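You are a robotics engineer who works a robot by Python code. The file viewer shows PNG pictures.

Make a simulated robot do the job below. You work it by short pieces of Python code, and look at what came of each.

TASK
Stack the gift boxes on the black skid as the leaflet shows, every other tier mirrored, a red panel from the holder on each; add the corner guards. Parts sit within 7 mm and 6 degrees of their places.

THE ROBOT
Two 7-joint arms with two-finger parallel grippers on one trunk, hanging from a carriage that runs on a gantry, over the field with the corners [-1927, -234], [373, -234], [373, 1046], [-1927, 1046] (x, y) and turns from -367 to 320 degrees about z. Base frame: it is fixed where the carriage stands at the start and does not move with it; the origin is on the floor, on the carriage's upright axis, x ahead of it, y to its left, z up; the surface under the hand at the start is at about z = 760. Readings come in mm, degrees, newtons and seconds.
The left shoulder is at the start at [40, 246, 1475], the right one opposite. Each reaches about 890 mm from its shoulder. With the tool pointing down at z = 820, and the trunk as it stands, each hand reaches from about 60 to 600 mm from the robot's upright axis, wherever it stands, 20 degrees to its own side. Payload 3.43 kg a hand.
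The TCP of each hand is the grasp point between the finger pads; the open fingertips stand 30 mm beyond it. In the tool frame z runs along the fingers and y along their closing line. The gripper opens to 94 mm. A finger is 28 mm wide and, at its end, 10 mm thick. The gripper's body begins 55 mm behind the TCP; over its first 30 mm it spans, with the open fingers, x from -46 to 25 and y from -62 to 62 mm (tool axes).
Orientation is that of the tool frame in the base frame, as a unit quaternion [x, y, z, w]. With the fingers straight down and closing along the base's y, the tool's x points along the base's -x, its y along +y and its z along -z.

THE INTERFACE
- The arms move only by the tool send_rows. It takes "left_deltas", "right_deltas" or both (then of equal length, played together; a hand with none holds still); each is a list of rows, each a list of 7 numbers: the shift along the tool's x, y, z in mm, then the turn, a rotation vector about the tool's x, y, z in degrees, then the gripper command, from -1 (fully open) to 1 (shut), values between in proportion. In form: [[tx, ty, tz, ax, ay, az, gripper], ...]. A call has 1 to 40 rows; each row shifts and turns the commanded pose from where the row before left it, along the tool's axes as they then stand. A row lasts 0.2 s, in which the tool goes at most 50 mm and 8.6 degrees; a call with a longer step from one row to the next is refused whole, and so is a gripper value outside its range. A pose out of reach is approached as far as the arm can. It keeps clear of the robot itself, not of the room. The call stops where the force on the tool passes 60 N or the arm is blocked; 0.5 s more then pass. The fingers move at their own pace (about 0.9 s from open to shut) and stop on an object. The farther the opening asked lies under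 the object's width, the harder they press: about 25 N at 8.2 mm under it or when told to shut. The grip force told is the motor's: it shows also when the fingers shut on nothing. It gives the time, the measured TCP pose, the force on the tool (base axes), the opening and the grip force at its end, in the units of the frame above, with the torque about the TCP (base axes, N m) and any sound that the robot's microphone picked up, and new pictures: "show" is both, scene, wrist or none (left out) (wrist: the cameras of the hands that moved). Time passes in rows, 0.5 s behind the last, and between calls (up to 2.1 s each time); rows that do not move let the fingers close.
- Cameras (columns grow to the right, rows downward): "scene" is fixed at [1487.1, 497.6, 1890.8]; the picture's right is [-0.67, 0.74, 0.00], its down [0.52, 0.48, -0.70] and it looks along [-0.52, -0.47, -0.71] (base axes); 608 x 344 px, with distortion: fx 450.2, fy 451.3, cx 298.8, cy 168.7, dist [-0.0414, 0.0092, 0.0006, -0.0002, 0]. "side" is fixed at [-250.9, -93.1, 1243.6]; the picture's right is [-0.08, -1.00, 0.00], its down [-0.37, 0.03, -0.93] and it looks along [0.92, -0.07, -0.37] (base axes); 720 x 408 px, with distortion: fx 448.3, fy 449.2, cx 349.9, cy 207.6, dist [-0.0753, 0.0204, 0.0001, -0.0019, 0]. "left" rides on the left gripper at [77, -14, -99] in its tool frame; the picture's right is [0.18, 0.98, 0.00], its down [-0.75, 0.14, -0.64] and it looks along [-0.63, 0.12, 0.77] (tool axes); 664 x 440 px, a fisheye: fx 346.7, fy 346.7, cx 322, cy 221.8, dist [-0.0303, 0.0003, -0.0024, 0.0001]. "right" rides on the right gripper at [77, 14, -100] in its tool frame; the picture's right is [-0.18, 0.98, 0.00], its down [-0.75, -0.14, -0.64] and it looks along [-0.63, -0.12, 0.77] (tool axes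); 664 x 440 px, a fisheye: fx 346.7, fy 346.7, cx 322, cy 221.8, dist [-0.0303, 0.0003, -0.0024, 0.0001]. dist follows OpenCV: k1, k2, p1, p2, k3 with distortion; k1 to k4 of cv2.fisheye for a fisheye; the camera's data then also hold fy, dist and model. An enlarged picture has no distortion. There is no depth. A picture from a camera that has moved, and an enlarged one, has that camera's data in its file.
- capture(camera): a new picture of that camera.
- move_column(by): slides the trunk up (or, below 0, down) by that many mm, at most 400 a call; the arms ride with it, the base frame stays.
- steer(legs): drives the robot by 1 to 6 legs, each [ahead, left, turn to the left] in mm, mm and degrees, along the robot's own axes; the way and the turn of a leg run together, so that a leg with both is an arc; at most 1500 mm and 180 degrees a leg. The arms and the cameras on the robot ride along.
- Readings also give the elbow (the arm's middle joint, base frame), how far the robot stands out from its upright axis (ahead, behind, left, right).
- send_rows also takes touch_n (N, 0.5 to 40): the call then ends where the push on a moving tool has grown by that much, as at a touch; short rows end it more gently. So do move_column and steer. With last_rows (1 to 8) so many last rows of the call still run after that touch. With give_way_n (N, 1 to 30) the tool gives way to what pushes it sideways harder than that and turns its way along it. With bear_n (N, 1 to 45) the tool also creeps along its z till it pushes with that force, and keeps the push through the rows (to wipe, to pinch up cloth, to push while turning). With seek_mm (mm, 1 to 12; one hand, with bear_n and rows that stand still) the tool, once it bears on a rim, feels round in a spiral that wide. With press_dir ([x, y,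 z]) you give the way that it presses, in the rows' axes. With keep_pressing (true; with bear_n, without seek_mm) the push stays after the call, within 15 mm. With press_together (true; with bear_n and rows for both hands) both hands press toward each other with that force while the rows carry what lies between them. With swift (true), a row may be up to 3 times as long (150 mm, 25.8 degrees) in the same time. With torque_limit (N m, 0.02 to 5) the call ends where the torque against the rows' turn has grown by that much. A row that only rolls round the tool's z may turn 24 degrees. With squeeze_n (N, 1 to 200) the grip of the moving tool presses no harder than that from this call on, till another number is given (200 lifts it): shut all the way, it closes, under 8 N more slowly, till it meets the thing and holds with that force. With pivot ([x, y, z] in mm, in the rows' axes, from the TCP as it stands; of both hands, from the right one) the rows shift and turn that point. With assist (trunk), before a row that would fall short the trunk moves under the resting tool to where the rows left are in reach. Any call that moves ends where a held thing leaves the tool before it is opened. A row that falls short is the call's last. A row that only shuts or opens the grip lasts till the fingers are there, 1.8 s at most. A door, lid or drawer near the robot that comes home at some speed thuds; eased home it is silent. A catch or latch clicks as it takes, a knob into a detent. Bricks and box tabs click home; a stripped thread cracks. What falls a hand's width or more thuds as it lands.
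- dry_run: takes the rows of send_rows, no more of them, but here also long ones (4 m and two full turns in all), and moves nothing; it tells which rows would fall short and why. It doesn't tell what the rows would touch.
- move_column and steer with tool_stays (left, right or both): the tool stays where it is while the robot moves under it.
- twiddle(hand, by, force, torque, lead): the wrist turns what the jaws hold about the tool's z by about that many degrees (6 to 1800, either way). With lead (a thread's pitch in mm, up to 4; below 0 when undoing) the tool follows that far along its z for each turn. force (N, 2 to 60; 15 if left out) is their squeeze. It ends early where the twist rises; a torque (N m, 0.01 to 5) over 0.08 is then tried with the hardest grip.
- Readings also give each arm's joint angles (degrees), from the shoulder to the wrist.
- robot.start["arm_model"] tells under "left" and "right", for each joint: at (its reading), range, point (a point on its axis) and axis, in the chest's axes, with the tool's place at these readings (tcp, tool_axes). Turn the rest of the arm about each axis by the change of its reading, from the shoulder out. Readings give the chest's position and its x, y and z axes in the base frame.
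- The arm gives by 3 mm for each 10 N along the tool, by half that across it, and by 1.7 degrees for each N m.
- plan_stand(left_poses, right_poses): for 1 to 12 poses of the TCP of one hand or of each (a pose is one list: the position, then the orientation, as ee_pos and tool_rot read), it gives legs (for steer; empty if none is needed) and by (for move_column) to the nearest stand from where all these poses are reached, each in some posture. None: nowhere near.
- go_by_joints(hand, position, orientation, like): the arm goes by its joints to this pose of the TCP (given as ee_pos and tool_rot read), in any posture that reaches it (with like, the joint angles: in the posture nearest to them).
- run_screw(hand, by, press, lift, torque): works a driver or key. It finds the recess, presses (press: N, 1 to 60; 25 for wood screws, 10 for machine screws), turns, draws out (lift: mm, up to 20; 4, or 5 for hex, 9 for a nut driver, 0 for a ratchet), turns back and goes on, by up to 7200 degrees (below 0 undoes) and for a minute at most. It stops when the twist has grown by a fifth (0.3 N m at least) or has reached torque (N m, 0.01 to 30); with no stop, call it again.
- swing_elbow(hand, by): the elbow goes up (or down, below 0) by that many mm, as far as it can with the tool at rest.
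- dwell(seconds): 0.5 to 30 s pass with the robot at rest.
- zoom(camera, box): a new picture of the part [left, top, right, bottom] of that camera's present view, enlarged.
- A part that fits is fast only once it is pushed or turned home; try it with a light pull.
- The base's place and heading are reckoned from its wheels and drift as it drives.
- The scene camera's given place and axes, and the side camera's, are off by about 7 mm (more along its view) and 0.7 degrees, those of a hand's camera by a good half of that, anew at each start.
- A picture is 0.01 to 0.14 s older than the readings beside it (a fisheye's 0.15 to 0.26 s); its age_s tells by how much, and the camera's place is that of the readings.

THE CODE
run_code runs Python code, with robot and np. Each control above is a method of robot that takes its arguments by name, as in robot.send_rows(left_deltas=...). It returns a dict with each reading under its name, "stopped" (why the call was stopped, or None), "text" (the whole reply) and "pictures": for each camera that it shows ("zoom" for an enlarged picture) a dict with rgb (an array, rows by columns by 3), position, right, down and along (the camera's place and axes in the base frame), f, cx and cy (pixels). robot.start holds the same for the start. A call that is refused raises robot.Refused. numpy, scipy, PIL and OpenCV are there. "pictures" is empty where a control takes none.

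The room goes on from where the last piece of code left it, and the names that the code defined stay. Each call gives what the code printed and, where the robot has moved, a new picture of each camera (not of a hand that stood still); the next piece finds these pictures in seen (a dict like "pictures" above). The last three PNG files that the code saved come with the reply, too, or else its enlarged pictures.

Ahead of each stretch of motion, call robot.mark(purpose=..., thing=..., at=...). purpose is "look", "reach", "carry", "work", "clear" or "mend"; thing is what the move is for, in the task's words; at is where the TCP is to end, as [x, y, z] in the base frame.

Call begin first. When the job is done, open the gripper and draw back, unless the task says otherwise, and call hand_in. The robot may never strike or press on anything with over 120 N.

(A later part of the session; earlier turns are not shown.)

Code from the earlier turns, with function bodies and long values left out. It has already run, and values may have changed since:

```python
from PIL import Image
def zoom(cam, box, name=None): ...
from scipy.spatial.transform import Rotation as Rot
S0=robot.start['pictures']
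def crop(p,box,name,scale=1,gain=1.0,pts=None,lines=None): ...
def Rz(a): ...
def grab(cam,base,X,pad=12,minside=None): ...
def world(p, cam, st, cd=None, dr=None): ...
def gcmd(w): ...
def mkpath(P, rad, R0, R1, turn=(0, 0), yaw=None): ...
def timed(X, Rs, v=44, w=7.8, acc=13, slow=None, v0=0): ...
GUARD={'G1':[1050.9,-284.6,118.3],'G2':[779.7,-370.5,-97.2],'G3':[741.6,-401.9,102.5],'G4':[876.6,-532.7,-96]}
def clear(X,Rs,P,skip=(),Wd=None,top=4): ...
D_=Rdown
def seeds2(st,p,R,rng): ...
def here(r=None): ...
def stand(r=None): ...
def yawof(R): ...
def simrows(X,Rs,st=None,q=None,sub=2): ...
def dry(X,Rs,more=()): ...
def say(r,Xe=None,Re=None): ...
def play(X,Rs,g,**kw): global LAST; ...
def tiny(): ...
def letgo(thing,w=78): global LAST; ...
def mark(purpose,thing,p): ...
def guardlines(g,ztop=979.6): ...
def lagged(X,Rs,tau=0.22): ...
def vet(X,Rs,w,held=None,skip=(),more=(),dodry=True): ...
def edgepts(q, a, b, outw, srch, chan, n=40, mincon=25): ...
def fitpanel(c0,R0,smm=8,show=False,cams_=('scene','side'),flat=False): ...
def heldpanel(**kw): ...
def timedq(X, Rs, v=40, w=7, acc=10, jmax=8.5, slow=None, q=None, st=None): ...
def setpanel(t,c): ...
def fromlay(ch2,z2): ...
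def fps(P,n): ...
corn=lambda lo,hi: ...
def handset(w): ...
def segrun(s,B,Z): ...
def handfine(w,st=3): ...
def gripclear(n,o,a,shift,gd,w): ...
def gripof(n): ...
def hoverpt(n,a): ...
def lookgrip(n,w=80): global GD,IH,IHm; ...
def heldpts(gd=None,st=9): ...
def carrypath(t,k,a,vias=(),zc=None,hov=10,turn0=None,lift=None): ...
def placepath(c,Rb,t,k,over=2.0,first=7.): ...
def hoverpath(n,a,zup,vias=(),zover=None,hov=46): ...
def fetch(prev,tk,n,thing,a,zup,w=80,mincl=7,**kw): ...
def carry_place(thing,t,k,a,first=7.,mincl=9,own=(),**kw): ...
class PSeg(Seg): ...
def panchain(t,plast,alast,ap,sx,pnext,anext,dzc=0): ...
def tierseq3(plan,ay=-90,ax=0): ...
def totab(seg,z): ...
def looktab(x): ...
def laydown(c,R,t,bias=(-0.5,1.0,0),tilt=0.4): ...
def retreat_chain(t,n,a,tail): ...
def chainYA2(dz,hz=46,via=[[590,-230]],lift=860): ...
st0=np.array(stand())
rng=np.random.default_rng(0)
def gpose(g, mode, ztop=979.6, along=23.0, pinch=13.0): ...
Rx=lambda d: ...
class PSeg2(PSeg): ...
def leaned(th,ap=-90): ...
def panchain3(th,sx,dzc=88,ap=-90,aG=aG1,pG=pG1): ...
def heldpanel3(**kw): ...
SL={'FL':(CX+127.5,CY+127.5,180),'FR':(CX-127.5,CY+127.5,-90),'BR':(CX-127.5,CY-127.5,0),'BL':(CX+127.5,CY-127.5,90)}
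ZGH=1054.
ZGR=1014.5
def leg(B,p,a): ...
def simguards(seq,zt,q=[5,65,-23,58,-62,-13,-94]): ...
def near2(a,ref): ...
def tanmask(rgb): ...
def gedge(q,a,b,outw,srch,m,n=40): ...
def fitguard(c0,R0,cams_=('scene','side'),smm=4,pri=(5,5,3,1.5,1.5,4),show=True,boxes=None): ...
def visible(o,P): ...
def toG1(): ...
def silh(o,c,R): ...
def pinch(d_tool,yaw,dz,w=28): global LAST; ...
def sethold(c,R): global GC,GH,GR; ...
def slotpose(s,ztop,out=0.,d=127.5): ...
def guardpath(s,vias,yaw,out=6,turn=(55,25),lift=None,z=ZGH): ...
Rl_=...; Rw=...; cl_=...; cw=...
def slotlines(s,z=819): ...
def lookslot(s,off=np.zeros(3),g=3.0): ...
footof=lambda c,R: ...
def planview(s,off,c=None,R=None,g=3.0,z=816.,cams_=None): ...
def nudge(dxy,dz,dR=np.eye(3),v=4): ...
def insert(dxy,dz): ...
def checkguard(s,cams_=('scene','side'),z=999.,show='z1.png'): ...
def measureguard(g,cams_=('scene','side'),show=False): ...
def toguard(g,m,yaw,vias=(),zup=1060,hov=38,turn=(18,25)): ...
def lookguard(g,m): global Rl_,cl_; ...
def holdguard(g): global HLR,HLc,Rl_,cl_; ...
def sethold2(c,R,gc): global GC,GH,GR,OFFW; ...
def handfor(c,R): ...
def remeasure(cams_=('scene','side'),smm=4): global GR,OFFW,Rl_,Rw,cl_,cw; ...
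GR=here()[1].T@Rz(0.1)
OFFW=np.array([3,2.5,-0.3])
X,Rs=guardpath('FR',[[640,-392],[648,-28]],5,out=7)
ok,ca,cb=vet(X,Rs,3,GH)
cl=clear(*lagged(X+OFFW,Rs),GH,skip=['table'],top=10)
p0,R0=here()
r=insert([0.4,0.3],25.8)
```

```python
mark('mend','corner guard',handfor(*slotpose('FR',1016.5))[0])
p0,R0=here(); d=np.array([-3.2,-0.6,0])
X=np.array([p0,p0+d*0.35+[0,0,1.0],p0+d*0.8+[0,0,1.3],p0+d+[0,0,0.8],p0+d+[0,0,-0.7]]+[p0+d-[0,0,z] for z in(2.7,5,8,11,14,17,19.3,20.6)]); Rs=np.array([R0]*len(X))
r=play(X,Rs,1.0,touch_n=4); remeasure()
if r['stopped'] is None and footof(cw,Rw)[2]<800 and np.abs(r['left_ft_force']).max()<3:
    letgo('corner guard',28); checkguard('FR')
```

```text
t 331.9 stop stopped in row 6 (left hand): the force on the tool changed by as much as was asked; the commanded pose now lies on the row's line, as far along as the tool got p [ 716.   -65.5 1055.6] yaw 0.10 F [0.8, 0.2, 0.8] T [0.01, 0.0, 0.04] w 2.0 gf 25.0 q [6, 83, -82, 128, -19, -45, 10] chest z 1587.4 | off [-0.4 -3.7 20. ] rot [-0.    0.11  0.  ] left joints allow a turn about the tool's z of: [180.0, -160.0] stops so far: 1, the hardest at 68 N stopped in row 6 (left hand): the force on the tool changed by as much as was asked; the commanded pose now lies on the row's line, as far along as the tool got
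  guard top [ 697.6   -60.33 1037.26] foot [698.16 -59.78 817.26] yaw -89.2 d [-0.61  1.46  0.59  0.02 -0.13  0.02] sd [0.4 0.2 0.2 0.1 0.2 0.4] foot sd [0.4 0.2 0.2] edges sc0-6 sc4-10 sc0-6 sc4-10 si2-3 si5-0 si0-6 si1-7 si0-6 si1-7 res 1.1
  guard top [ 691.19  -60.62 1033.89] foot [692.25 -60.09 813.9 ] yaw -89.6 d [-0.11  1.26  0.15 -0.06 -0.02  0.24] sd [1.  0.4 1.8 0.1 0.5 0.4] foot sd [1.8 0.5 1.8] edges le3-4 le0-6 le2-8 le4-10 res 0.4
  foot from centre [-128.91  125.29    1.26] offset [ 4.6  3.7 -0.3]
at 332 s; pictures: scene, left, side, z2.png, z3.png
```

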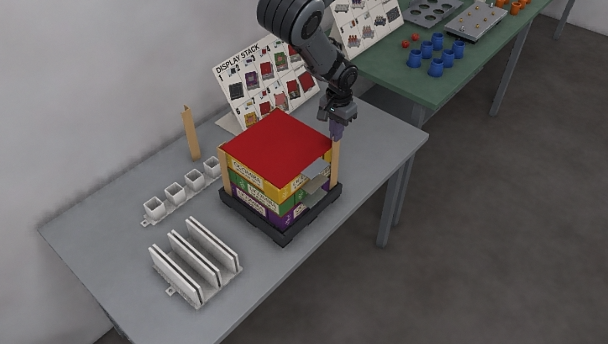

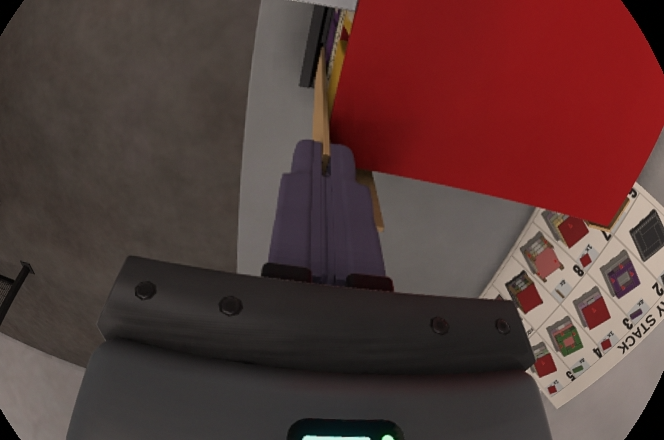

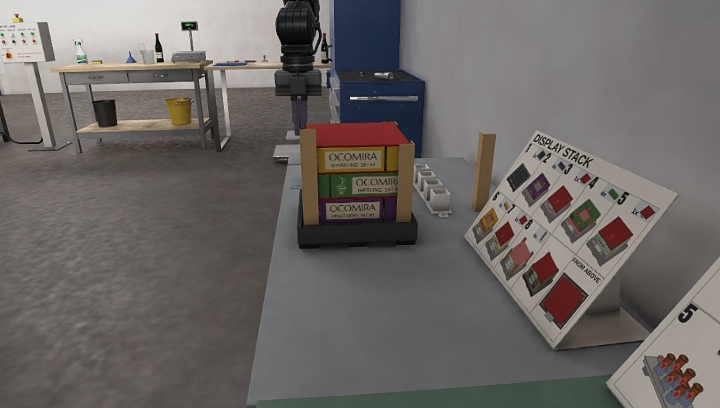

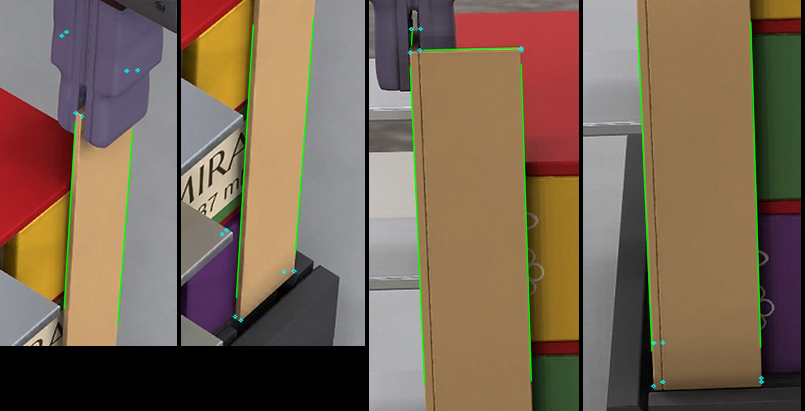

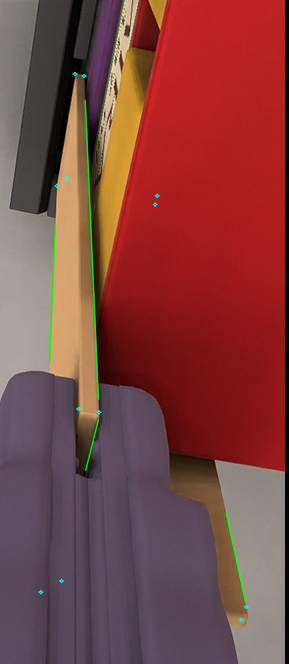

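```python
p0,R0=here()
D=[[0,0,0],[0.3,0.9,0],[0.6,1.8,0],[0.7,2.4,-0.3],[0.7,2.5,-1.0],[0.7,2.4,-2.2],[0.7,2.2,-4],[0.8,2.0,-6.5],[0.9,1.8,-9.5],[1,1.8,-13],[1,1.8,-16.5],[1,1.8,-19],[1,1.8,-20.4]]
X=p0+np.array(D); Rs=np.array([R0]*len(X))
r=play(X,Rs,1.0,touch_n=6); remeasure()
if r['stopped'] is None and footof(cw,Rw)[2]<800 and np.abs(r['left_ft_force']).max()<3:
    letgo('corner guard',28); checkguard('FR')
```

```text
t 334.7 stop None p [ 716.1  -61.8 1034.7] yaw 0.10 F [0.4, -0.8, 0.4] T [-0.09, -0.09, -0.02] w 2.2 gf 24.8 q [5, 80, -83, 125, -16, -44, 8] chest z 1587.4 | off [-0.9  1.9 -0.5] rot [ 0.11 -0.23 -0.  ] left joints allow a turn about the tool's z of: [180.0, -160.0] stops so far: 1, the hardest at 68 N
  guard top [ 698.79  -57.47 1016.53] foot [700.52 -58.22 796.54] yaw -89.2 d [ 1.02 -0.88  0.27 -0.45 -0.07 -0.04] sd [0.4 0.2 0.2 0.1 0.2 0.4] foot sd [0.5 0.2 0.2] edges sc0-6 sc4-10 sc0-6 sc4-10 si2-3 si5-0 si0-6 si1-7 si0-6 si1-7 res 1.5
  guard top [ 691.73  -58.83 1012.81] foot [693.97 -59.79 792.82] yaw -89.8 d [ 0.23 -0.69  0.06 -0.56 -0.1   0.08] sd [1.  0.4 1.8 0.1 0.5 0.4] foot sd [1.9 0.5 1.8] edges le3-4 le0-6 le2-8 le4-10 res 1.1
  foot from centre [-126.56  126.85  -19.46] offset [ 5.6  2.8 -0. ]
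t 335.4 stop None p [ 715.8  -61.6 1034.5] yaw 0.10 F [0.3, 0.2, -0.4] T [0.0, -0.01, 0.0] w 28.1 gf 0.1 q [5, 80, -83, 125, -16, -44, 8] chest z 1587.4 left joints allow a turn about the tool's z of: [180.0, -160.0] stops so far: 1, the hardest at 68 N
  guard top [700.99 -57.4  999.16] foot [700.48 -58.37 779.16] yaw -90.8 d [ 0.12  1.47  0.16 -0.25  0.13 -0.75] sd [0.4 0.2 0.2 0.1 0.2 0.5] foot sd [0.6 0.2 0.2] edges sc0-1 sc3-4 sc0-6 sc4-10 sc0-6 sc4-10 si2-3 si5-0 si0-6 si2-8 si0-6 si2-8 res 4.9
FR top [-126.1  127.7  999.2] foot [-126.6  126.7  779.2] lean 0.29 yaw -0.8
at 336 s; pictures: scene, left, side, z2.png, z3.png, z1.png
```

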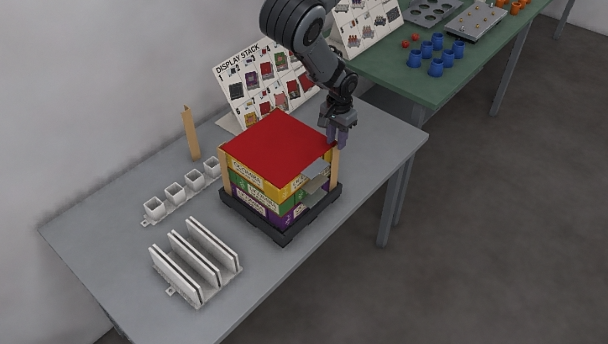

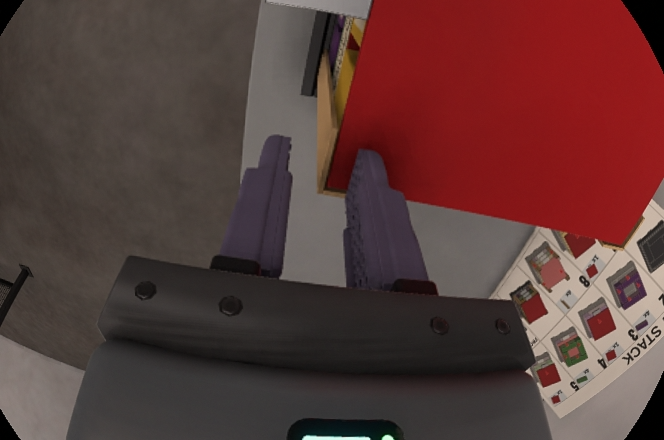

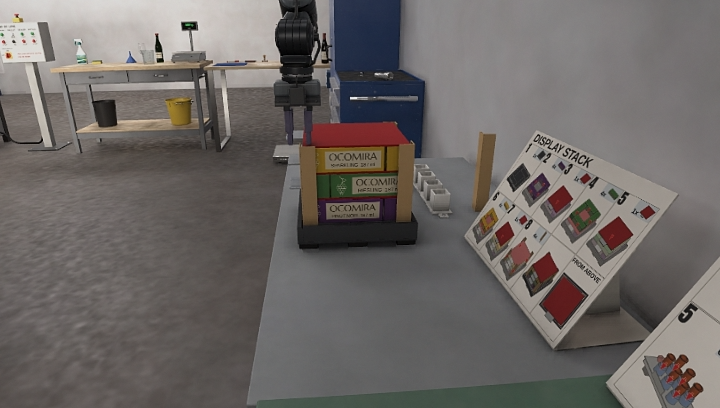

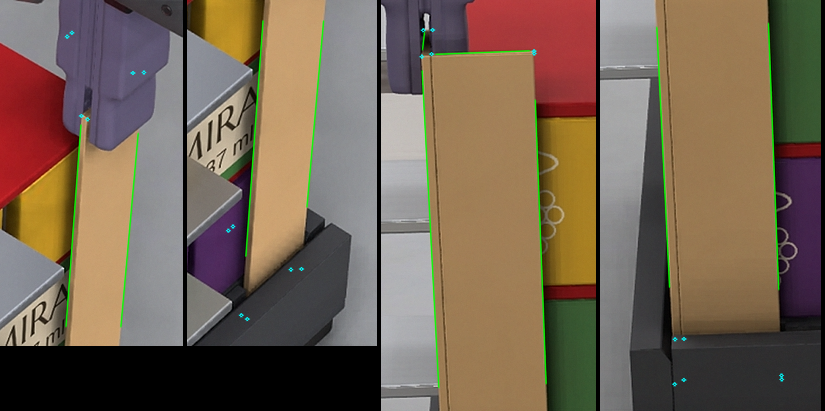

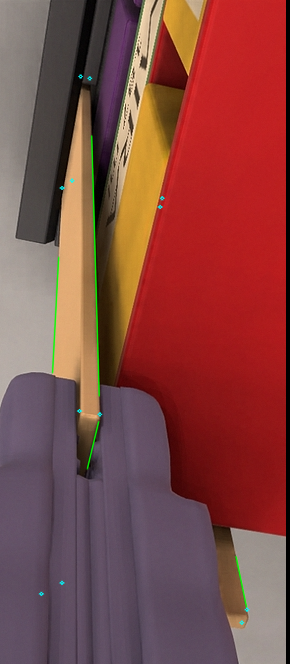

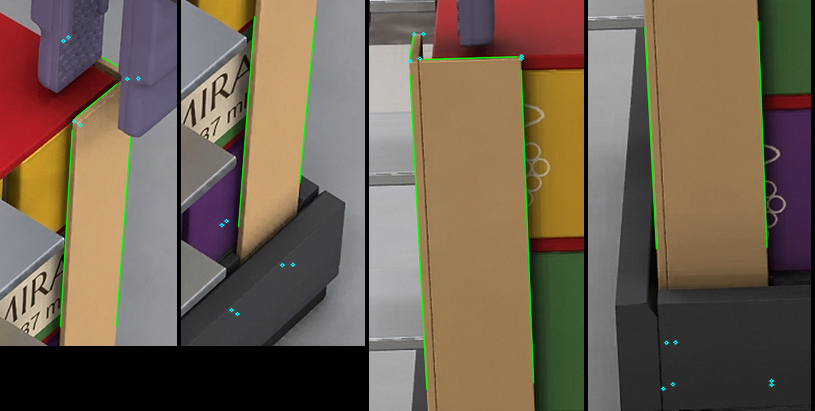

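```python
measureguard('G4')
def simG4(m,yaw1,yaw2,down,up,vias):
    X,Rs=toguard('G4',m,yaw1,zup=1075,hov=38+down); q,s=simrows(X,Rs); print(m,down,up,len(X)-1,'reach',s)
    st=np.array(stand()); st[3]-=down; pg,a=gpose(GUARD['G4'],m); R=D_(a)
    q,s=simrows(np.array([pg+[0,0,38],pg]),np.array([R,R]),st=tuple(st),q=q); print('   pick',s)
    st[3]+=up; pe,ae=gpose(SL['FL'],m,ZGH); P=[pg+[0,0,up]]+([pg+[0,0,74.4]] if up<60 else [])+[np.r_[v,pe[2]] for v in vias]+[pe]
    Xc,Rc=mkpath(P,[(30,30)]*(up<60)+[(70,70)]*len(vias),R,D_(ae),turn=(20,60),yaw=near2(ae-a,yaw2)); Xc,Rc=timed(Xc,Rc,v=36,w=7)
    q,s=simrows(Xc,Rc,st=tuple(st),q=q); print('   carry',s)
    q,s=simrows(np.array([pe,pe-[0,0,39]]),np.array([D_(ae)]*2),st=tuple(st),q=q); print('   in',s)
for m,y1 in(('C',0),('A',86)):
    for down,up in((90,75),(110,75),(90,0),(70,0)):
        simG4(m,y1,-85,down,up,[[1030,-400],[1020,-25]])
tiny()
```

```text
guard top [ 875.54 -533.54  978.8 ] foot [ 875.5  -533.31  758.8 ] yaw -93.9 d [-1.06 -0.84 -0.4   0.06  0.01  2.12] sd [0.1 0.2 0.1 0.  0.  0.3] foot sd [0.2 0.2 0.1] edges sc0-1 sc3-4 sc0-6 sc2-8 sc4-10 sc11-6 sc0-6 sc4-10 si2-3 si3-4 si1-7 si5-11 si6-7 si11-6 si1-7 si5-11 res 3.1
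C 90 75 24 reach end [67, 32, -71, 15, -73, -11, -29] err 0.0 cam 144 mar J5:7 J2min 32 jstep 10 links wall:115
   pick end [69, 22, -114, 4, -62, 28, -14] err 34.9 cam 174 mar J4:1 J2min 22 jstep 43 links wall:105
   carry end [43, 40, -127, 4, -72, 53, -94] err 283.6 cam 169 mar J4:2 J2min 25 jstep 32 links wall:114
   in end [41, 40, -124, 4, -72, 52, -94] err 272.7 cam 169 mar J4:2 J2min 40 jstep 2 links gBL:132
C 110 75 22 reach end [67, 37, -68, 25, -76, -14, -24] err 0.0 cam 144 mar J5:4 J2min 37 jstep 10 links wall:115
   pick end [69, 25, -92, 4, -69, 9, -26] err 14.7 cam 172 mar J4:2 J2min 25 jstep 24 links wall:112
   carry end [20, 105, -89, 110, -21, -5, -91] err 4.4 cam 174 mar J4:8 J2min 28 jstep 29 links wall:110
   in end [19, 99, -91, 104, -18, -6, -91] err 0.0 cam 180 mar J4:34 J2min 99 jstep 6 links P2:165
C 90 0 24 reach end [67, 32, -71, 15, -73, -11, -29] err 0.0 cam 144 mar J5:7 J2min 32 jstep 10 links wall:115
   pick end [69, 22, -114, 4, -62, 28, -14] err 34.9 cam 174 mar J4:1 J2min 22 jstep 43 links wall:105
   carry end [49, 38, -132, 4, -81, 52, -96] err 334.9 cam 166 mar J4:2 J2min 23 jstep 24 links wall:108
   in end [47, 38, -132, 4, -81, 54, -96] err 322.5 cam 168 mar J4:2 J2min 38 jstep 2 links gBL:95
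C 70 0 31 reach end [70, 28, -104, 14, -66, 17, -15] err 1.9 cam 144 mar J4:8 J2min 28 jstep 12 links wall:111
   pick end [67, 25, -131, 15, -49, 38, 6] err 0.1 cam 189 mar J4:12 J2min 25 jstep 27 links wall:111
   carry end [63, 114, -114, 114, -41, -7, -99] err 0.3 cam 181 mar J4:13 J2min 25 jstep 14 links wall:113
   in end [63, 108, -121, 109, -33, -8, -98] err 0.0 cam 181 mar J3:26 J2min 108 jstep 7 links P2:165
A 90 75 30 reach end [67, 27, -40, 3, -66, -37, 42] err 2.9 cam 144 mar J4:1 J2min 26 jstep 10 links wall:95
   pick end [61, 26, -20, 3, -51, -51, 24] err 0.3 cam 142 mar J4:1 J2min 26 jstep 21 links wall:95
   carry end [2, 103, -81, 111, -11, -8, 1] err 0.4 cam 141 mar J4:1 J2min 26 jstep 17 links wall:95
   in end [2, 96, -81, 105, -11, -9, 0] err 0.0 cam 175 mar J4:33 J2min 96 jstep 7 links P2:165
A 110 75 26 reach end [70, 27, -64, 8, -74, -18, 57] err 0.1 cam 144 mar J5:3 J2min 27 jstep 10 links wall:95
   pick end [61, 28, -25, 8, -61, -49, 35] err 6.6 cam 148 mar J4:5 J2min 27 jstep 39 links wall:95
   carry end [-29, 110, -59, 114, 0, -7, 7] err 0.1 cam 148 mar J4:6 J2min 28 jstep 18 links wall:95
   in end [-30, 102, -55, 109, -4, -8, 5] err 0.0 cam 176 mar J4:30 J2min 102 jstep 8 links P2:165
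A 90 0 30 reach end [67, 27, -40, 3, -66, -37, 42] err 2.9 cam 144 mar J4:1 J2min 26 jstep 10 links wall:95
   pick end [61, 26, -20, 3, -51, -51, 24] err 0.3 cam 142 mar J4:1 J2min 26 jstep 21 links wall:95
   carry end [11, 115, -85, 121, -16, -5, 1] err 0.4 cam 141 mar J4:1 J2min 26 jstep 18 links wall:95
   in end [11, 109, -86, 116, -15, -7, 0] err 0.0 cam 177 mar J4:23 J2min 109 jstep 7 links P2:165
A 70 0 30 reach end [64, 26, -28, 3, -59, -46, 33] err 2.6 cam 144 mar J4:1 J2min 26 jstep 10 links wall:95
   pick end [57, 25, -10, 5, -41, -56, 13] err 0.1 cam 133 mar J4:1 J2min 25 jstep 19 links wall:95
   carry end [-3, 113, -77, 119, -9, -6, 3] err 0.5 cam 133 mar J4:2 J2min 25 jstep 14 links wall:95
   in end [-4, 106, -76, 114, -10, -8, 2] err 0.0 cam 176 mar J4:25 J2min 106 jstep 7 links P2:165
at 336 s; pictures: none, as the robot has not moved
```

```python
for m,y1 in(('C',0),('A',86)):
    for down,up in((130,75),(150,75),(170,75)):
        simG4(m,y1,-85,down,up,[[1030,-400],[1020,-25]])
pg,a=gpose(GUARD['G4'],'C')
for zt in [1420,1450,1480]:
    st=st0.copy(); st[3]=zt
    for mm in 'CA':
        pg,a=gpose(GUARD['G4'],mm); Q,ok=seeds2(np.tile(st,(800,1)),pg,D_(a),rng); Q=Q[ok]; Q=Q[(Q[:,2]<0)&(Q[:,5]<10)]; print(zt,mm,len(Q))
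        key=np.round(Q[:,2]/15); _,i=np.unique(key,return_index=True); print(Q[i].round(0))
```

```text
C 130 75 22 reach end [67, 39, -67, 30, -79, -16, -21] err 0.0 cam 144 mar J5:2 J2min 39 jstep 10 links wall:115
   pick end [67, 33, -69, 17, -73, -12, -28] err 0.2 cam 170 mar J5:5 J2min 33 jstep 13 links wall:115
   carry end [23, 108, -90, 113, -23, -4, -91] err 0.1 cam 172 mar J5:10 J2min 33 jstep 8 links wall:115
   in end [22, 102, -92, 107, -20, -5, -91] err 0.0 cam 180 mar J4:31 J2min 102 jstep 6 links P2:165
C 150 75 21 reach end [69, 41, -68, 34, -81, -15, -18] err 0.0 cam 144 mar J5:0 J2min 41 jstep 10 links wall:115
   pick end [67, 37, -70, 26, -76, -13, -23] err 0.0 cam 171 mar J5:3 J2min 37 jstep 8 links wall:115
   carry end [29, 111, -92, 115, -27, -4, -92] err 0.0 cam 173 mar J5:7 J2min 37 jstep 8 links wall:115
   in end [28, 105, -95, 110, -23, -5, -92] err 0.0 cam 180 mar J4:29 J2min 105 jstep 6 links P2:165
C 170 75 20 reach end [73, 44, -76, 39, -82, -9, -14] err 0.0 cam 144 mar J5:0 J2min 44 jstep 10 links wall:115
   pick end [70, 40, -78, 33, -77, -8, -17] err 0.0 cam 175 mar J5:2 J2min 40 jstep 6 links wall:115
   carry end [42, 115, -99, 117, -35, -4, -94] err 0.0 cam 176 mar J5:7 J2min 40 jstep 7 links wall:115
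   in end [42, 109, -103, 112, -30, -6, -94] err 0.0 cam 181 mar J4:27 J2min 109 jstep 6 links P2:165
A 130 75 23 reach end [69, 33, -64, 21, -78, -19, 65] err 0.0 cam 144 mar J5:0 J2min 33 jstep 10 links wall:95
   pick end [65, 30, -47, 12, -72, -32, 52] err 7.0 cam 165 mar J5:6 J2min 29 jstep 18 links wall:95
   carry end [20, 109, -92, 117, -18, -7, -1] err 13.0 cam 161 mar J4:1 J2min 27 jstep 20 links wall:96
   in end [19, 103, -94, 111, -15, -9, -1] err 0.0 cam 176 mar J4:27 J2min 103 jstep 6 links P2:165
A 150 75 22 reach end [71, 36, -71, 28, -80, -14, 71] err 0.0 cam 144 mar J5:0 J2min 36 jstep 10 links wall:95
   pick end [71, 29, -74, 14, -75, -10, 64] err 0.4 cam 173 mar J5:4 J2min 29 jstep 14 links wall:95
   carry end [28, 113, -96, 119, -23, -7, -2] err 0.4 cam 175 mar J5:7 J2min 29 jstep 8 links wall:95
   in end [28, 106, -99, 114, -19, -8, -3] err 0.0 cam 176 mar J4:25 J2min 106 jstep 6 links P2:165
A 170 75 22 reach end [74, 38, -77, 33, -82, -10, 76] err 0.0 cam 144 mar J5:0 J2min 38 jstep 10 links wall:95
   pick end [72, 34, -79, 25, -77, -7, 72] err 0.0 cam 173 mar J5:2 J2min 34 jstep 8 links wall:95
   carry end [41, 117, -102, 121, -31, -7, -5] err 0.0 cam 176 mar J5:7 J2min 34 jstep 8 links wall:95
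   in end [41, 111, -106, 117, -26, -9, -5] err 0.0 cam 176 mar J4:23 J2min 111 jstep 6 links P2:165
1420 C 99
[[ 77.  41. -99.  39. -71.   7.  -7.]
 [ 72.  41. -83.  34. -76.  -4. -15.]
 [ 70.  40. -77.  32. -77.  -8. -17.]
 [ 67.  40. -67.  30. -79. -16. -21.]
 [ 62.  38. -47.  27. -81. -31. -28.]
 [ 60.  37. -35.  27. -81. -41. -32.]]
1420 A 94
[[ 77.  36. -99.  32. -72.   8.  82.]
 [ 75.  35. -92.  29. -74.   3.  78.]
 [ 70.  34. -71.  23. -78. -13.  68.]
 [ 69.  33. -63.  21. -78. -20.  65.]
 [ 63.  33. -38.  21. -78. -41.  57.]]
1450 C 111
[[ 73.  37. -98.  31. -69.   8. -11.]
 [ 71.  37. -91.  28. -71.   4. -15.]
 [ 69.  36. -79.  24. -73.  -5. -21.]
 [ 64.  35. -57.  20. -75. -23. -31.]
 [ 61.  35. -44.  20. -75. -34. -36.]
 [ 59.  35. -36.  21. -75. -39. -38.]
 [ 53.  33. -14.  25. -72. -58. -46.]
 [ 49.  31.  -1.  29. -70. -68. -52.]]
1450 A 71
[[ 72.  27. -96.  14. -71.  10.  73.]
 [ 68.  27. -49.   6. -70. -31.  49.]
 [ 62.  30. -33.  15. -71. -44.  48.]
 [ 56.  30. -16.  21. -69. -58.  42.]
 [ 51.  28.  -1.  27. -65. -70.  36.]]
1480 C 46
[[ 64.  29. -40.   3. -65. -35. -50.]
 [ 61.  31. -35.  10. -66. -39. -49.]
 [ 53.  32. -16.  20. -64. -54. -53.]
 [ 48.  30.  -4.  25. -61. -64. -59.]]
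1480 A 49
[[ 62.  27. -27.   6. -60. -47.  34.]
 [ 58.  28. -20.  13. -60. -53.  34.]
 [ 49.  27.  -0.  26. -55. -69.  26.]]
at 336 s; pictures: none, as the robot has not moved
```

```python
Ry=lambda d: Rot.from_euler('y',d,degrees=True).as_matrix()
def gposeL(g,th,ztop=979.0,along=25.,pinch=12.):
    R=D_(g[2]+180)@Ry(-th); T=np.array([g[0],g[1],ztop-pinch])+Rz(g[2])@[along,1.5,0]; return T-30*R[:,2],R
def toG4(th,vias=(),zup=1066):
    p0,R0=here(); pg,Rg=gposeL(GUARD['G4'],th); ph=pg+[0,0,38]
    P=[p0,np.r_[p0[:2],zup]]+[np.r_[v,zup][:3] for v in vias]+[np.r_[ph[:2],1056],ph]; d=[np.linalg.norm(P[i+1]-P[i]) for i in range(len(P)-1)]
    rad=[(d[0]-6,45)]+[(min(90,d[i]*0.5),min(90,d[i+1]*0.5)) for i in range(1,len(P)-3)]+[(50,min(30,d[-1]))]
    X,Rs=mkpath(P,rad,R0,Rg,turn=(18,40),yaw=near2(yawof(Rg)-yawof(R0),86)); return timedq(X,Rs,v=42,w=7.8,acc=12,jmax=10,slow=(8,14,15,16))
for th in (8,11,14):
    pg,Rg=gposeL(GUARD['G4'],th); X,Rs=toG4(th); q,s=simrows(X,Rs); print(th,Rg[:,2],len(X)-1,'reach',s)
    q,s=simrows(np.array([pg+[0,0,38],pg]),np.array([Rg,Rg]),q=q); print('   pick',s)
    pe,Re=gposeL(SL['FL'],th,ZGH)
    for vias in ([[1030,-400],[1020,-25]],[[1040,-400],[1060,-60]]):
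        Xc,Rc=mkpath([pg,pg+[0,0,75]]+[np.r_[v,pe[2]] for v in vias]+[pe],[(30,30),(70,70),(50,40)],Rg,Re,turn=(60,60),yaw=-86); Xc,Rc=timed(Xc,Rc,v=36,w=7)
        q2,s=simrows(Xc,Rc,q=q); print('   carry',s)
        q2,s=simrows(np.array([pe,pe-[0,0,39]]),np.array([Re]*2),q=q2); print('   in',s)
    print('  ',dry(X,Rs,more=[(pg,Rg)]+list(zip(Xc[::2],Rc[::2]))+[(pe-[0,0,39],Re)]))
```

```text
8 [-0.01 -0.14 -0.99] 32 reach end [54, 26, -23, 6, -46, -37, 24] err 1.8 cam 144 mar J4:4 J2min 26 jstep 13 links wall:124
   pick end [46, 20, 12, 11, -14, -53, -17] err 6.4 cam 134 mar J4:4 J2min 20 jstep 41 links wall:124
   carry end [-59, 45, 39, 98, -70, -18, -33] err 3.4 cam 134 mar J1:6 J2min 20 jstep 21 links wall:124
   in end [-54, 45, 32, 92, -65, -19, -38] err 0.0 cam 169 mar J1:7 J2min 45 jstep 7 links P2:164
   carry end [-60, 45, 39, 98, -70, -18, -33] err 2.7 cam 134 mar J1:6 J2min 20 jstep 21 links wall:124
   in end [-55, 46, 32, 92, -65, -19, -38] err 0.0 cam 169 mar J1:6 J2min 45 jstep 7 links P2:164
   every row is in reach
11 [-0.01 -0.19 -0.98] 24 reach end [56, 30, -63, 15, -54, -8, 56] err 0.0 cam 144 mar J4:13 J2min 30 jstep 10 links wall:135
   pick end [58, 21, -123, 7, -34, 33, 98] err 24.0 cam 169 mar J4:5 J2min 21 jstep 60 links wall:128
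   carry end [16, 55, -44, 4, -79, 25, -73] err 166.2 cam 166 mar J4:2 J2min 22 jstep 30 links wall:131
   in end [15, 53, -34, 4, -79, 15, -73] err 153.9 cam 184 mar J4:2 J2min 53 jstep 10 links P2:151
   carry end [13, 57, -15, 4, -84, -2, -77] err 162.4 cam 166 mar J5:0 J2min 22 jstep 30 links wall:131
   in end [13, 54, -17, 4, -80, -2, -77] err 151.1 cam 181 mar J5:0 J2min 54 jstep 4 links P2:151
   every row is in reach
14 [-0.02 -0.24 -0.97] 21 reach end [51, 37, -61, 30, -51, -11, 62] err 0.0 cam 144 mar J4:15 J2min 37 jstep 9 links wall:146
   pick end [57, 30, -93, 18, -44, 12, 77] err 15.6 cam 178 mar J4:16 J2min 30 jstep 32 links wall:146
   carry end [30, 99, -104, 100, -18, 13, -5] err 0.5 cam 178 mar J4:11 J2min 26 jstep 14 links G4:145
   in end [29, 93, -106, 94, -14, 13, -3] err 0.0 cam 187 mar J3:41 J2min 93 jstep 7 links P2:163
   carry end [31, 99, -104, 100, -18, 13, -5] err 0.5 cam 178 mar J4:11 J2min 26 jstep 14 links G4:145
   in end [30, 93, -107, 94, -14, 13, -3] err 0.0 cam 187 mar J3:40 J2min 93 jstep 7 links P2:163
   every row is in reach
at 336 s; pictures: scene, side
```

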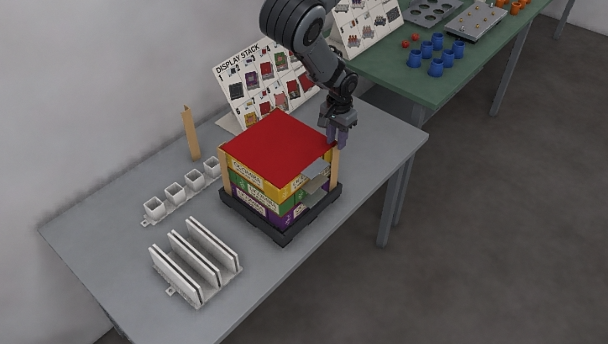

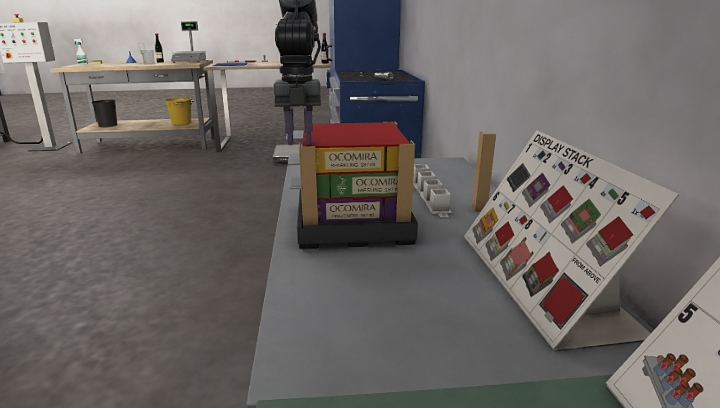

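```python
def toG4(th,down,zup=1062):
    p0,R0=here(); pg,Rg=gposeL(GUARD['G4'],th); ph=pg+[0,0,38+down]
    P=[p0,np.r_[p0[:2],zup],ph]
    X,Rs=mkpath(P,[(zup-p0[2]-6,45)],R0,Rg,turn=(18,15),yaw=near2(yawof(Rg)-yawof(R0),86)); return timedq(X,Rs,v=42,w=7.8,acc=11,jmax=10,slow=(8,14,15,16))
for th,down,up in ((10,70,0),(10,90,0),(10,90,75),(12,70,0),(12,80,0),(12,80,75)):
    pg,Rg=gposeL(GUARD['G4'],th); X,Rs=toG4(th,down); q,s=simrows(X,Rs); print(th,down,up,len(X)-1,'reach',s)
    st=np.array(stand()); st[3]-=down
    q,s=simrows(np.array([pg+[0,0,38],pg+[0,0,19],pg]),np.array([Rg]*3),q=q,st=tuple(st)); print('   pick',s)
    pe,Re=gposeL(SL['FL'],th,ZGH); st[3]+=up; vias=[[1030,-400],[1020,-25]]
    Xc,Rc=mkpath([pg+[0,0,up]]+([pg+[0,0,75]] if not up else [])+[np.r_[v,pe[2]] for v in vias]+[pe],[(30,30)]*(not up)+[(70,70),(50,40)],Rg,Re,turn=(60,60),yaw=-86); Xc,Rc=timed(Xc,Rc,v=36,w=7)
    q2,s=simrows(Xc,Rc,q=q,st=tuple(st)); print('   carry',s)
    q2,s=simrows(np.array([pe,pe-[0,0,39]]),np.array([Re]*2),q=q2,st=tuple(st)); print('   in',s)
```

```text
10 70 0 20 reach end [55, 42, -59, 41, -64, -17, 69] err 0.0 cam 144 mar J4:15 J2min 42 jstep 10 links wall:131
   pick end [55, 37, -61, 30, -59, -14, 63] err 0.0 cam 177 mar J5:20 J2min 37 jstep 6 links wall:131
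   carry end [15, 111, -88, 113, -17, 9, -2] err 0.0 cam 177 mar J5:15 J2min 37 jstep 7 links wall:131
   in end [15, 105, -90, 108, -16, 7, -2] err 0.0 cam 185 mar J4:31 J2min 105 jstep 6 links P2:164
10 90 0 20 reach end [56, 44, -58, 45, -67, -18, 71] err 0.0 cam 144 mar J4:15 J2min 44 jstep 10 links wall:131
   pick end [55, 40, -60, 36, -62, -16, 67] err 0.0 cam 177 mar J5:17 J2min 40 jstep 5 links wall:131
   carry end [19, 114, -89, 115, -20, 10, -2] err 0.0 cam 177 mar J5:12 J2min 40 jstep 8 links wall:131
   in end [18, 108, -91, 110, -18, 8, -2] err 0.0 cam 185 mar J4:29 J2min 108 jstep 6 links P2:164
10 90 75 20 reach end [56, 44, -58, 45, -67, -18, 71] err 0.0 cam 144 mar J4:15 J2min 44 jstep 10 links wall:131
   pick end [55, 40, -60, 36, -62, -16, 67] err 0.0 cam 177 mar J5:17 J2min 40 jstep 5 links wall:131
   carry end [6, 102, -84, 105, -13, 7, -1] err 0.0 cam 177 mar J5:22 J2min 40 jstep 7 links wall:131
   in end [6, 96, -84, 99, -12, 7, -2] err 0.0 cam 185 mar J4:39 J2min 96 jstep 6 links P2:164
12 70 0 20 reach end [53, 44, -58, 45, -62, -17, 70] err 0.0 cam 144 mar J4:15 J2min 44 jstep 9 links wall:139
   pick end [53, 40, -60, 36, -57, -14, 65] err 0.0 cam 178 mar J5:22 J2min 40 jstep 5 links wall:139
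   carry end [15, 111, -88, 111, -17, 12, -2] err 0.0 cam 178 mar J5:17 J2min 40 jstep 8 links wall:139
   in end [14, 105, -89, 106, -16, 11, -2] err 0.0 cam 186 mar J4:33 J2min 105 jstep 6 links P2:163
12 80 0 20 reach end [54, 45, -58, 47, -64, -18, 71] err 0.0 cam 144 mar J4:15 J2min 45 jstep 9 links wall:139
   pick end [53, 41, -59, 39, -59, -15, 67] err 0.0 cam 178 mar J5:20 J2min 41 jstep 5 links wall:139
   carry end [16, 113, -88, 112, -19, 12, -2] err 0.0 cam 178 mar J5:16 J2min 41 jstep 8 links wall:139
   in end [16, 106, -90, 107, -17, 11, -2] err 0.0 cam 187 mar J4:32 J2min 106 jstep 6 links P2:163
12 80 75 20 reach end [54, 45, -58, 47, -64, -18, 71] err 0.0 cam 144 mar J4:15 J2min 45 jstep 9 links wall:139
   pick end [53, 41, -59, 39, -59, -15, 67] err 0.0 cam 178 mar J5:20 J2min 41 jstep 5 links wall:139
   carry end [5, 100, -83, 102, -12, 10, -1] err 0.0 cam 178 mar J5:25 J2min 41 jstep 7 links wall:139
   in end [4, 94, -83, 96, -12, 10, -2] err 0.0 cam 186 mar J4:42 J2min 94 jstep 6 links P2:163
at 336 s; pictures: none, as the robot has not moved
```

```python
pg,Rg=gposeL(GUARD['G4'],10); X,Rs=toG4(10,85); ok,ca,_=vet(X,Rs,28); print(X[:8].round(0))
if ok:
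    mark('reach','corner guard',pg); r=play(X,Rs,gcmd(28))
    if r['stopped'] is None:
        LAST=robot.move_column(by=-85); say(LAST)
        checkguard('FR',show=False); e=lookguard('G4','A'); p0,R0=here()
        print('corner from tip centre (level axes)',Rz(GUARD['G4'][2]).T@(p0+R0@[0,0,30]-cl_))
```

```text
20 rows end [56, 43, -58, 44, -66, -18, 71] err 0.0 cam 144 mar J4:15 J2min 43 jstep 10 links wall:131
 hand [('gFR', 5.2, '0.00'), ('P2', 5.4, '0.00'), ('T21', 10.5, '0.00'), ('T20', 36.3, '0.00')]
  every row is in reach
[[ 716.  -62. 1035.]
 [ 716.  -62. 1041.]
 [ 718.  -68. 1054.]
 [ 723.  -84. 1063.]
 [ 730. -104. 1067.]
 [ 737. -126. 1069.]
 [ 747. -158. 1073.]
 [ 760. -196. 1078.]]
t 340.0 stop None p [ 876.9 -553.4 1118.8] yaw 86.27 F [0.1, -1.1, -0.1] T [-0.01, -0.03, -0.04] w 28.1 gf 0.1 q [56, 43, -58, 42, -67, -18, 70] chest z 1588.1 | off [ 1.2  -0.03 -0.74] rot [0.43 0.31 0.09] left joints allow a turn about the tool's z of: [290.0, -350.0] stops so far: 1, the hardest at 68 N
t 341.5 stop None p [ 877.9 -554.4 1032.6] yaw 86.27 F [0.0, 0.6, -0.1] T [0.01, -0.01, 0.02] w 28.1 gf 0.1 q [57, 43, -59, 42, -66, -17, 71] chest z 1500.8 stops so far: 1, the hardest at 68 N
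  guard top [700.7  -58.6  999.26] foot [700.99 -58.52 779.26] yaw -90.0 d [-0.18  0.27  0.26  0.02 -0.07 -0.01] sd [0.2 0.1 0.1 0.1 0.2 0.3] foot sd [0.5 0.2 0.1] edges sc0-1 sc3-4 sc0-6 sc4-10 sc0-6 sc4-10 si2-3 si5-0 si0-6 si2-8 si0-6 si2-8 res 0.9
FR top [-126.4  126.5  999.3] foot [-126.1  126.6  779.3] lean 0.08 yaw -0.0
  guard top [ 870.65 -539.28  977.57] foot [ 870.63 -538.56  757.57] yaw -93.9 d [-4.89 -5.74  0.77  0.13 -0.01  0.01] sd [0.2 0.5 0.9 0.1 0.1 0.3] foot sd [0.2 0.3 0.9] edges le2-3 le3-4 le6-7 le11-6 le1-7 le5-11 res 1.0
  guard top [ 870.67 -539.29  977.65] foot [ 870.66 -538.56  757.65] yaw -93.9 d [ 0.02 -0.    0.08  0.   -0.   -0.01] sd [0.2 0.5 1.  0.1 0.1 0.3] foot sd [0.2 0.3 1. ] edges le2-3 le3-4 le6-7 le11-6 le1-7 le5-11 res 0.4
  corner in hand [23.65 -7.96 51.75] world-hand [4.9 5.7 1.2]
corner from tip centre (level axes) [19.65  8.11 25.38]
at 341 s; pictures: scene, right, left, side, z1.png, z2.png
```

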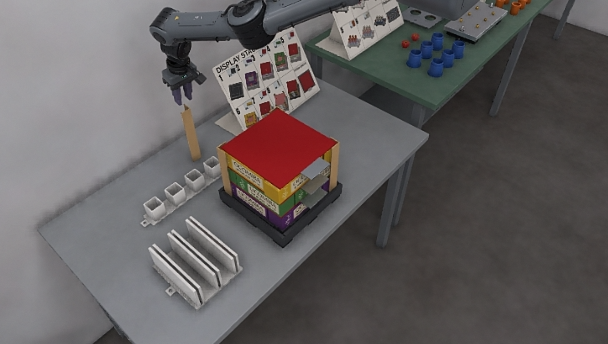

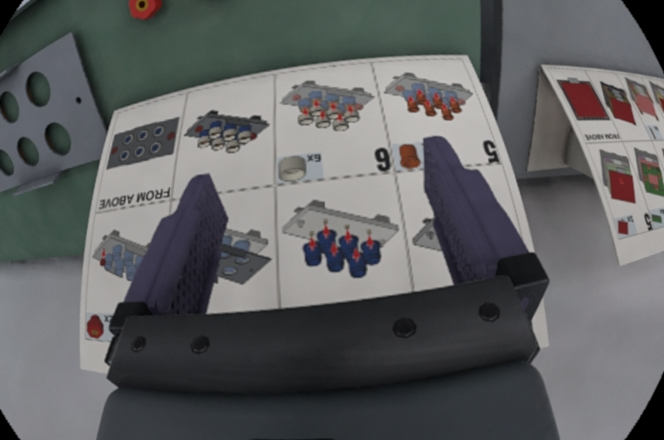

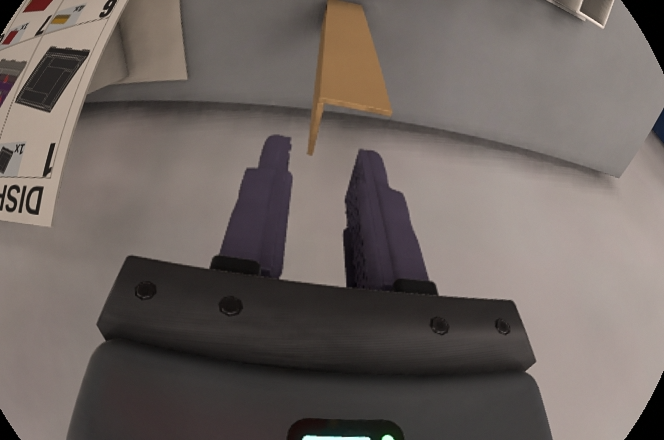

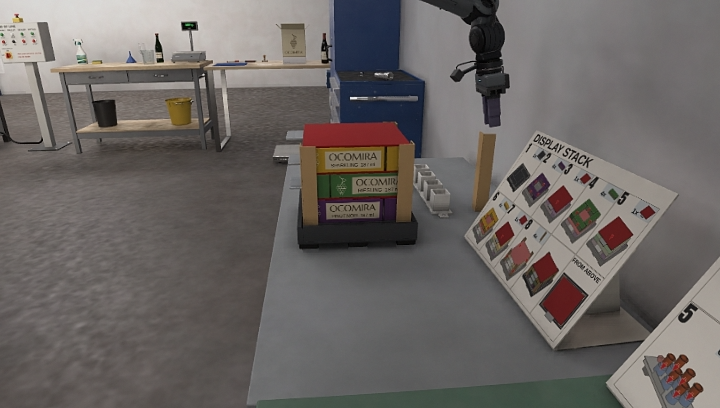

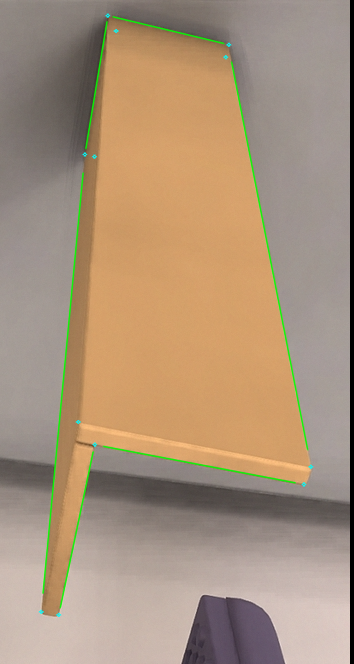

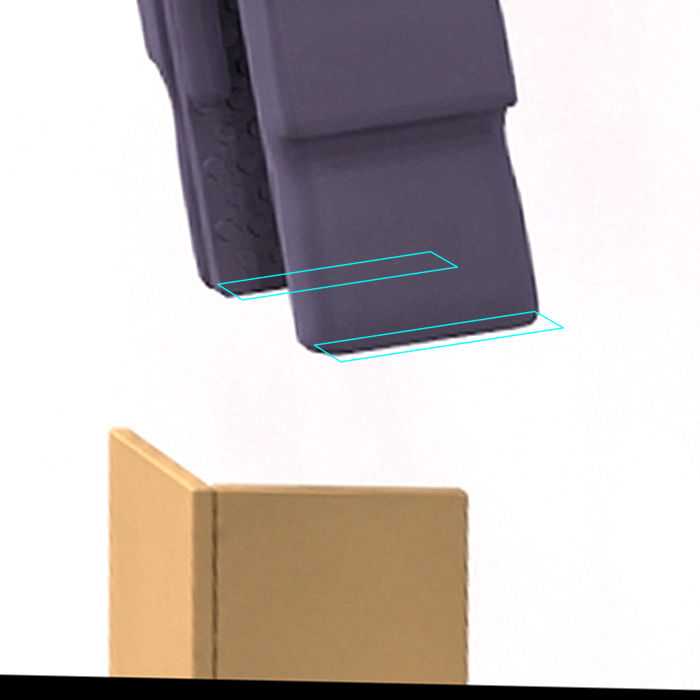

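```python
p0,R0=here(); w_=LAST['left_width']/2
L=[p0+np.array([[14,s*w_,4],[14,s*w_,30],[14,s*(w_+10),30],[14,s*(w_+10),4]])@R0.T for s in(1,-1)]+[p0+np.array([[14,s*w_,30],[-14,s*w_,30]])@R0.T for s in(1,-1)]
q=world(zoom('left',[250,80,410,240]),'left',1); crop(q,[0,0,664,664],'z1.png',1,1.6,lines=L)
ims=[]
for off in([5,0.8,-0.4],[5,5.7,1.2]):
    q=world(grab('scene',world(S0['scene'],'scene',0),np.array([p0+[40,0,10],p0+[-40,0,10],p0+[0,40,-70],p0+[0,-40,-70]]),pad=3),'scene',0)
    LL=[p0+off+np.array([[14,s*w_,30],[14,s*(w_+10),30],[-14,s*(w_+10),30],[-14,s*w_,30],[14,s*w_,30]])@R0.T for s in(1,-1)]
    ims.append(crop(q,[150,0,460,346],None,2.2,1.6,lines=LL+guardlines(GUARD['G4'],978.8)[:1]))
Image.fromarray(np.hstack(ims)).save('z2.png')
```

```text
at 341 s; pictures: z1.png, z2.png
```

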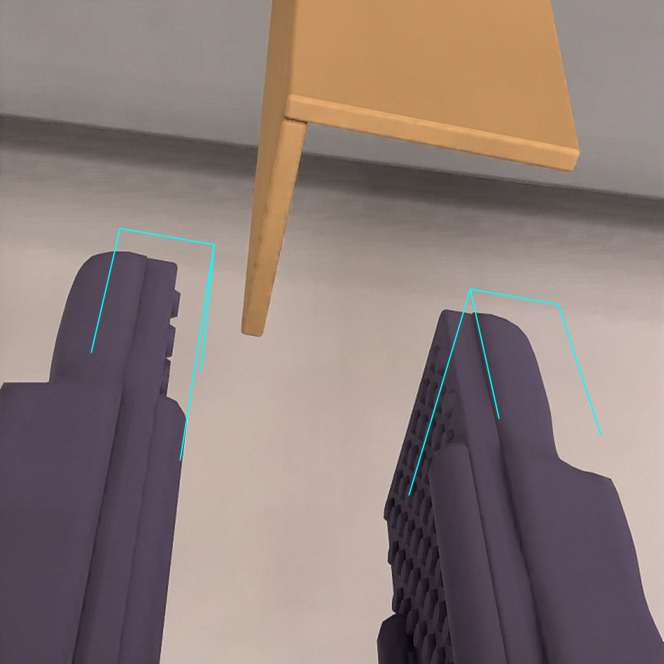

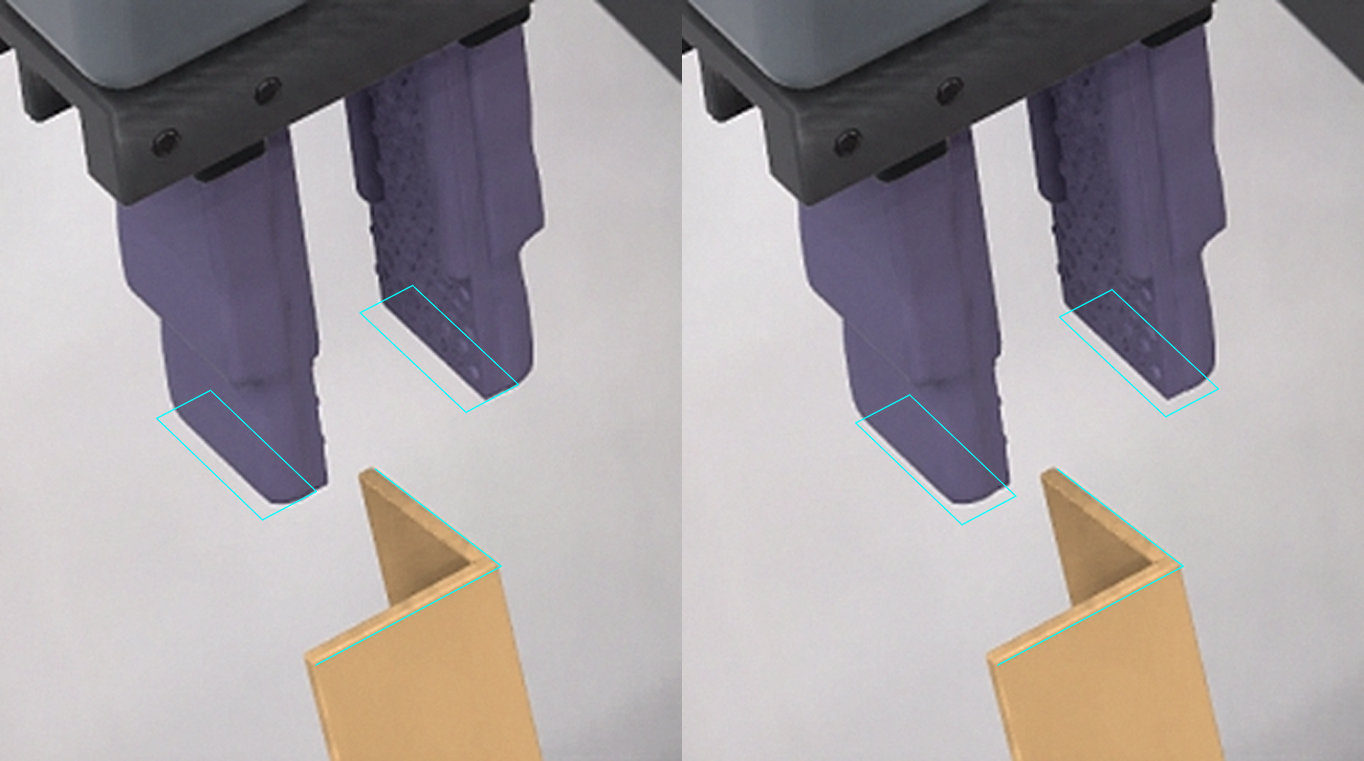

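```python
p0,R0=here(); pgL=p0+Rz(GUARD['G4'][2])@[2,-4,-36.3]
X,Rs=mkpath([p0,pgL+[0,0,22],pgL],[(4,4)],R0,R0); X,Rs=timed(X,Rs,v=7,acc=5)
r=play(X,Rs,gcmd(28),touch_n=4)
if r['stopped'] is None:
    LAST=robot.send_rows(left_deltas=[[0,0,0,0,0,0,1.0]]); say(LAST)
    holdguard('G4'); p0,R0=here(); c=p0+R0@GC; R=R0@GR
    gc=R0.T@(R0@[0,0,30]-Rz(GUARD['G4'][2])@[25,1.5,-12]); sethold2(c,R,gc)
    X,Rs=guardpath('FL',[[1040,-410],[1025,-22]],-86,out=7,turn=(70,70)); ok,ca,cb=vet(X,Rs,3,GH); print(clear(*lagged(X+OFFW,Rs),GH,skip=['table'],top=12))
```

```text
t 343.4 stop None p [ 873.8 -555.6  997.5] yaw 86.27 F [-0.7, 0.2, 0.2] T [-0.01, 0.02, 0.02] w 28.1 gf 0.0 q [56, 38, -61, 34, -62, -15, 66] chest z 1500.9 | off [0.03 0.53 1.2 ] rot [ 0.08  0.08 -0.01] left joints allow a turn about the tool's z of: [290.0, -340.0] stops so far: 1, the hardest at 68 N
t 344.4 stop None p [ 872.1 -557.1  995.4] yaw 86.27 F [-0.1, -0.6, 0.6] T [-0.02, -0.03, -0.02] w 1.9 gf 25.4 q [56, 38, -61, 34, -62, -15, 66] chest z 1500.9 left joints allow a turn about the tool's z of: [290.0, -340.0] stops so far: 1, the hardest at 68 N
  guard top [ 870.29 -538.28  978.08] foot [ 870.12 -537.64  758.08] yaw -93.9 d [-0.39  1.    0.43 -0.02  0.04 -0.03] sd [0.3 0.6 0.9 0.1 0.1 0.4] foot sd [0.2 0.3 0.9] edges le2-3 le3-4 le6-7 le11-6 le1-7 le5-11 res 0.5
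  hand cam: corner [21.3  -2.94 13.99] axis [-0.17 -0.01 -0.99]
  guard top [ 874.31 -533.74  978.79] foot [ 874.34 -533.09  758.79] yaw -93.8 d [-1.23 -0.19 -0.01  0.11 -0.02  0.07] sd [0.2 0.2 0.2 0.1 0.1 0.4] foot sd [0.2 0.2 0.2] edges sc0-1 sc3-4 sc0-6 sc4-10 sc11-6 sc0-6 sc4-10 si2-3 si3-4 si1-7 si5-11 si6-7 si11-6 si1-7 si5-11 res 2.1
  guard in hand [25.92  0.77 12.47] axis [-0.17 -0.01 -0.99]
  hand offset [2.5 3.3 1. ]
28 rows end [20, 114, -90, 114, -21, 10, -3] err 0.0 cam 177 mar J5:13 J2min 38 jstep 8 links wall:126
 hand [('P2', 39.8, '0.99'), ('T20', 44.8, '0.99'), ('T23', 73.4, '0.99'), ('gBL', 73.8, 'lag0.49')]
 held [('P2', 8.0, '0.99'), ('T00', 8.1, '0.99'), ('P1', 8.7, '0.99'), ('T13', 8.9, '0.99'), ('T20', 8.9, '0.99'), ('P0', 9.5, '0.99')]
  every row is in reach
[('P2', (11.3, 159)), ('T00', (11.5, 159)), ('T13', (11.6, 159)), ('P1', (12.1, 159)), ('P0', (12.2, 159)), ('T20', (12.3, 159)), ('skid', (18.0, 129)), ('cups', (18.3, 42)), ('holder', (29.0, 80)), ('T03', (41.0, 159)), ('T10', (41.6, 159)), ('T23', (41.8, 159))]
at 344 s; pictures: scene, left, side, z2.png, z1.png
```

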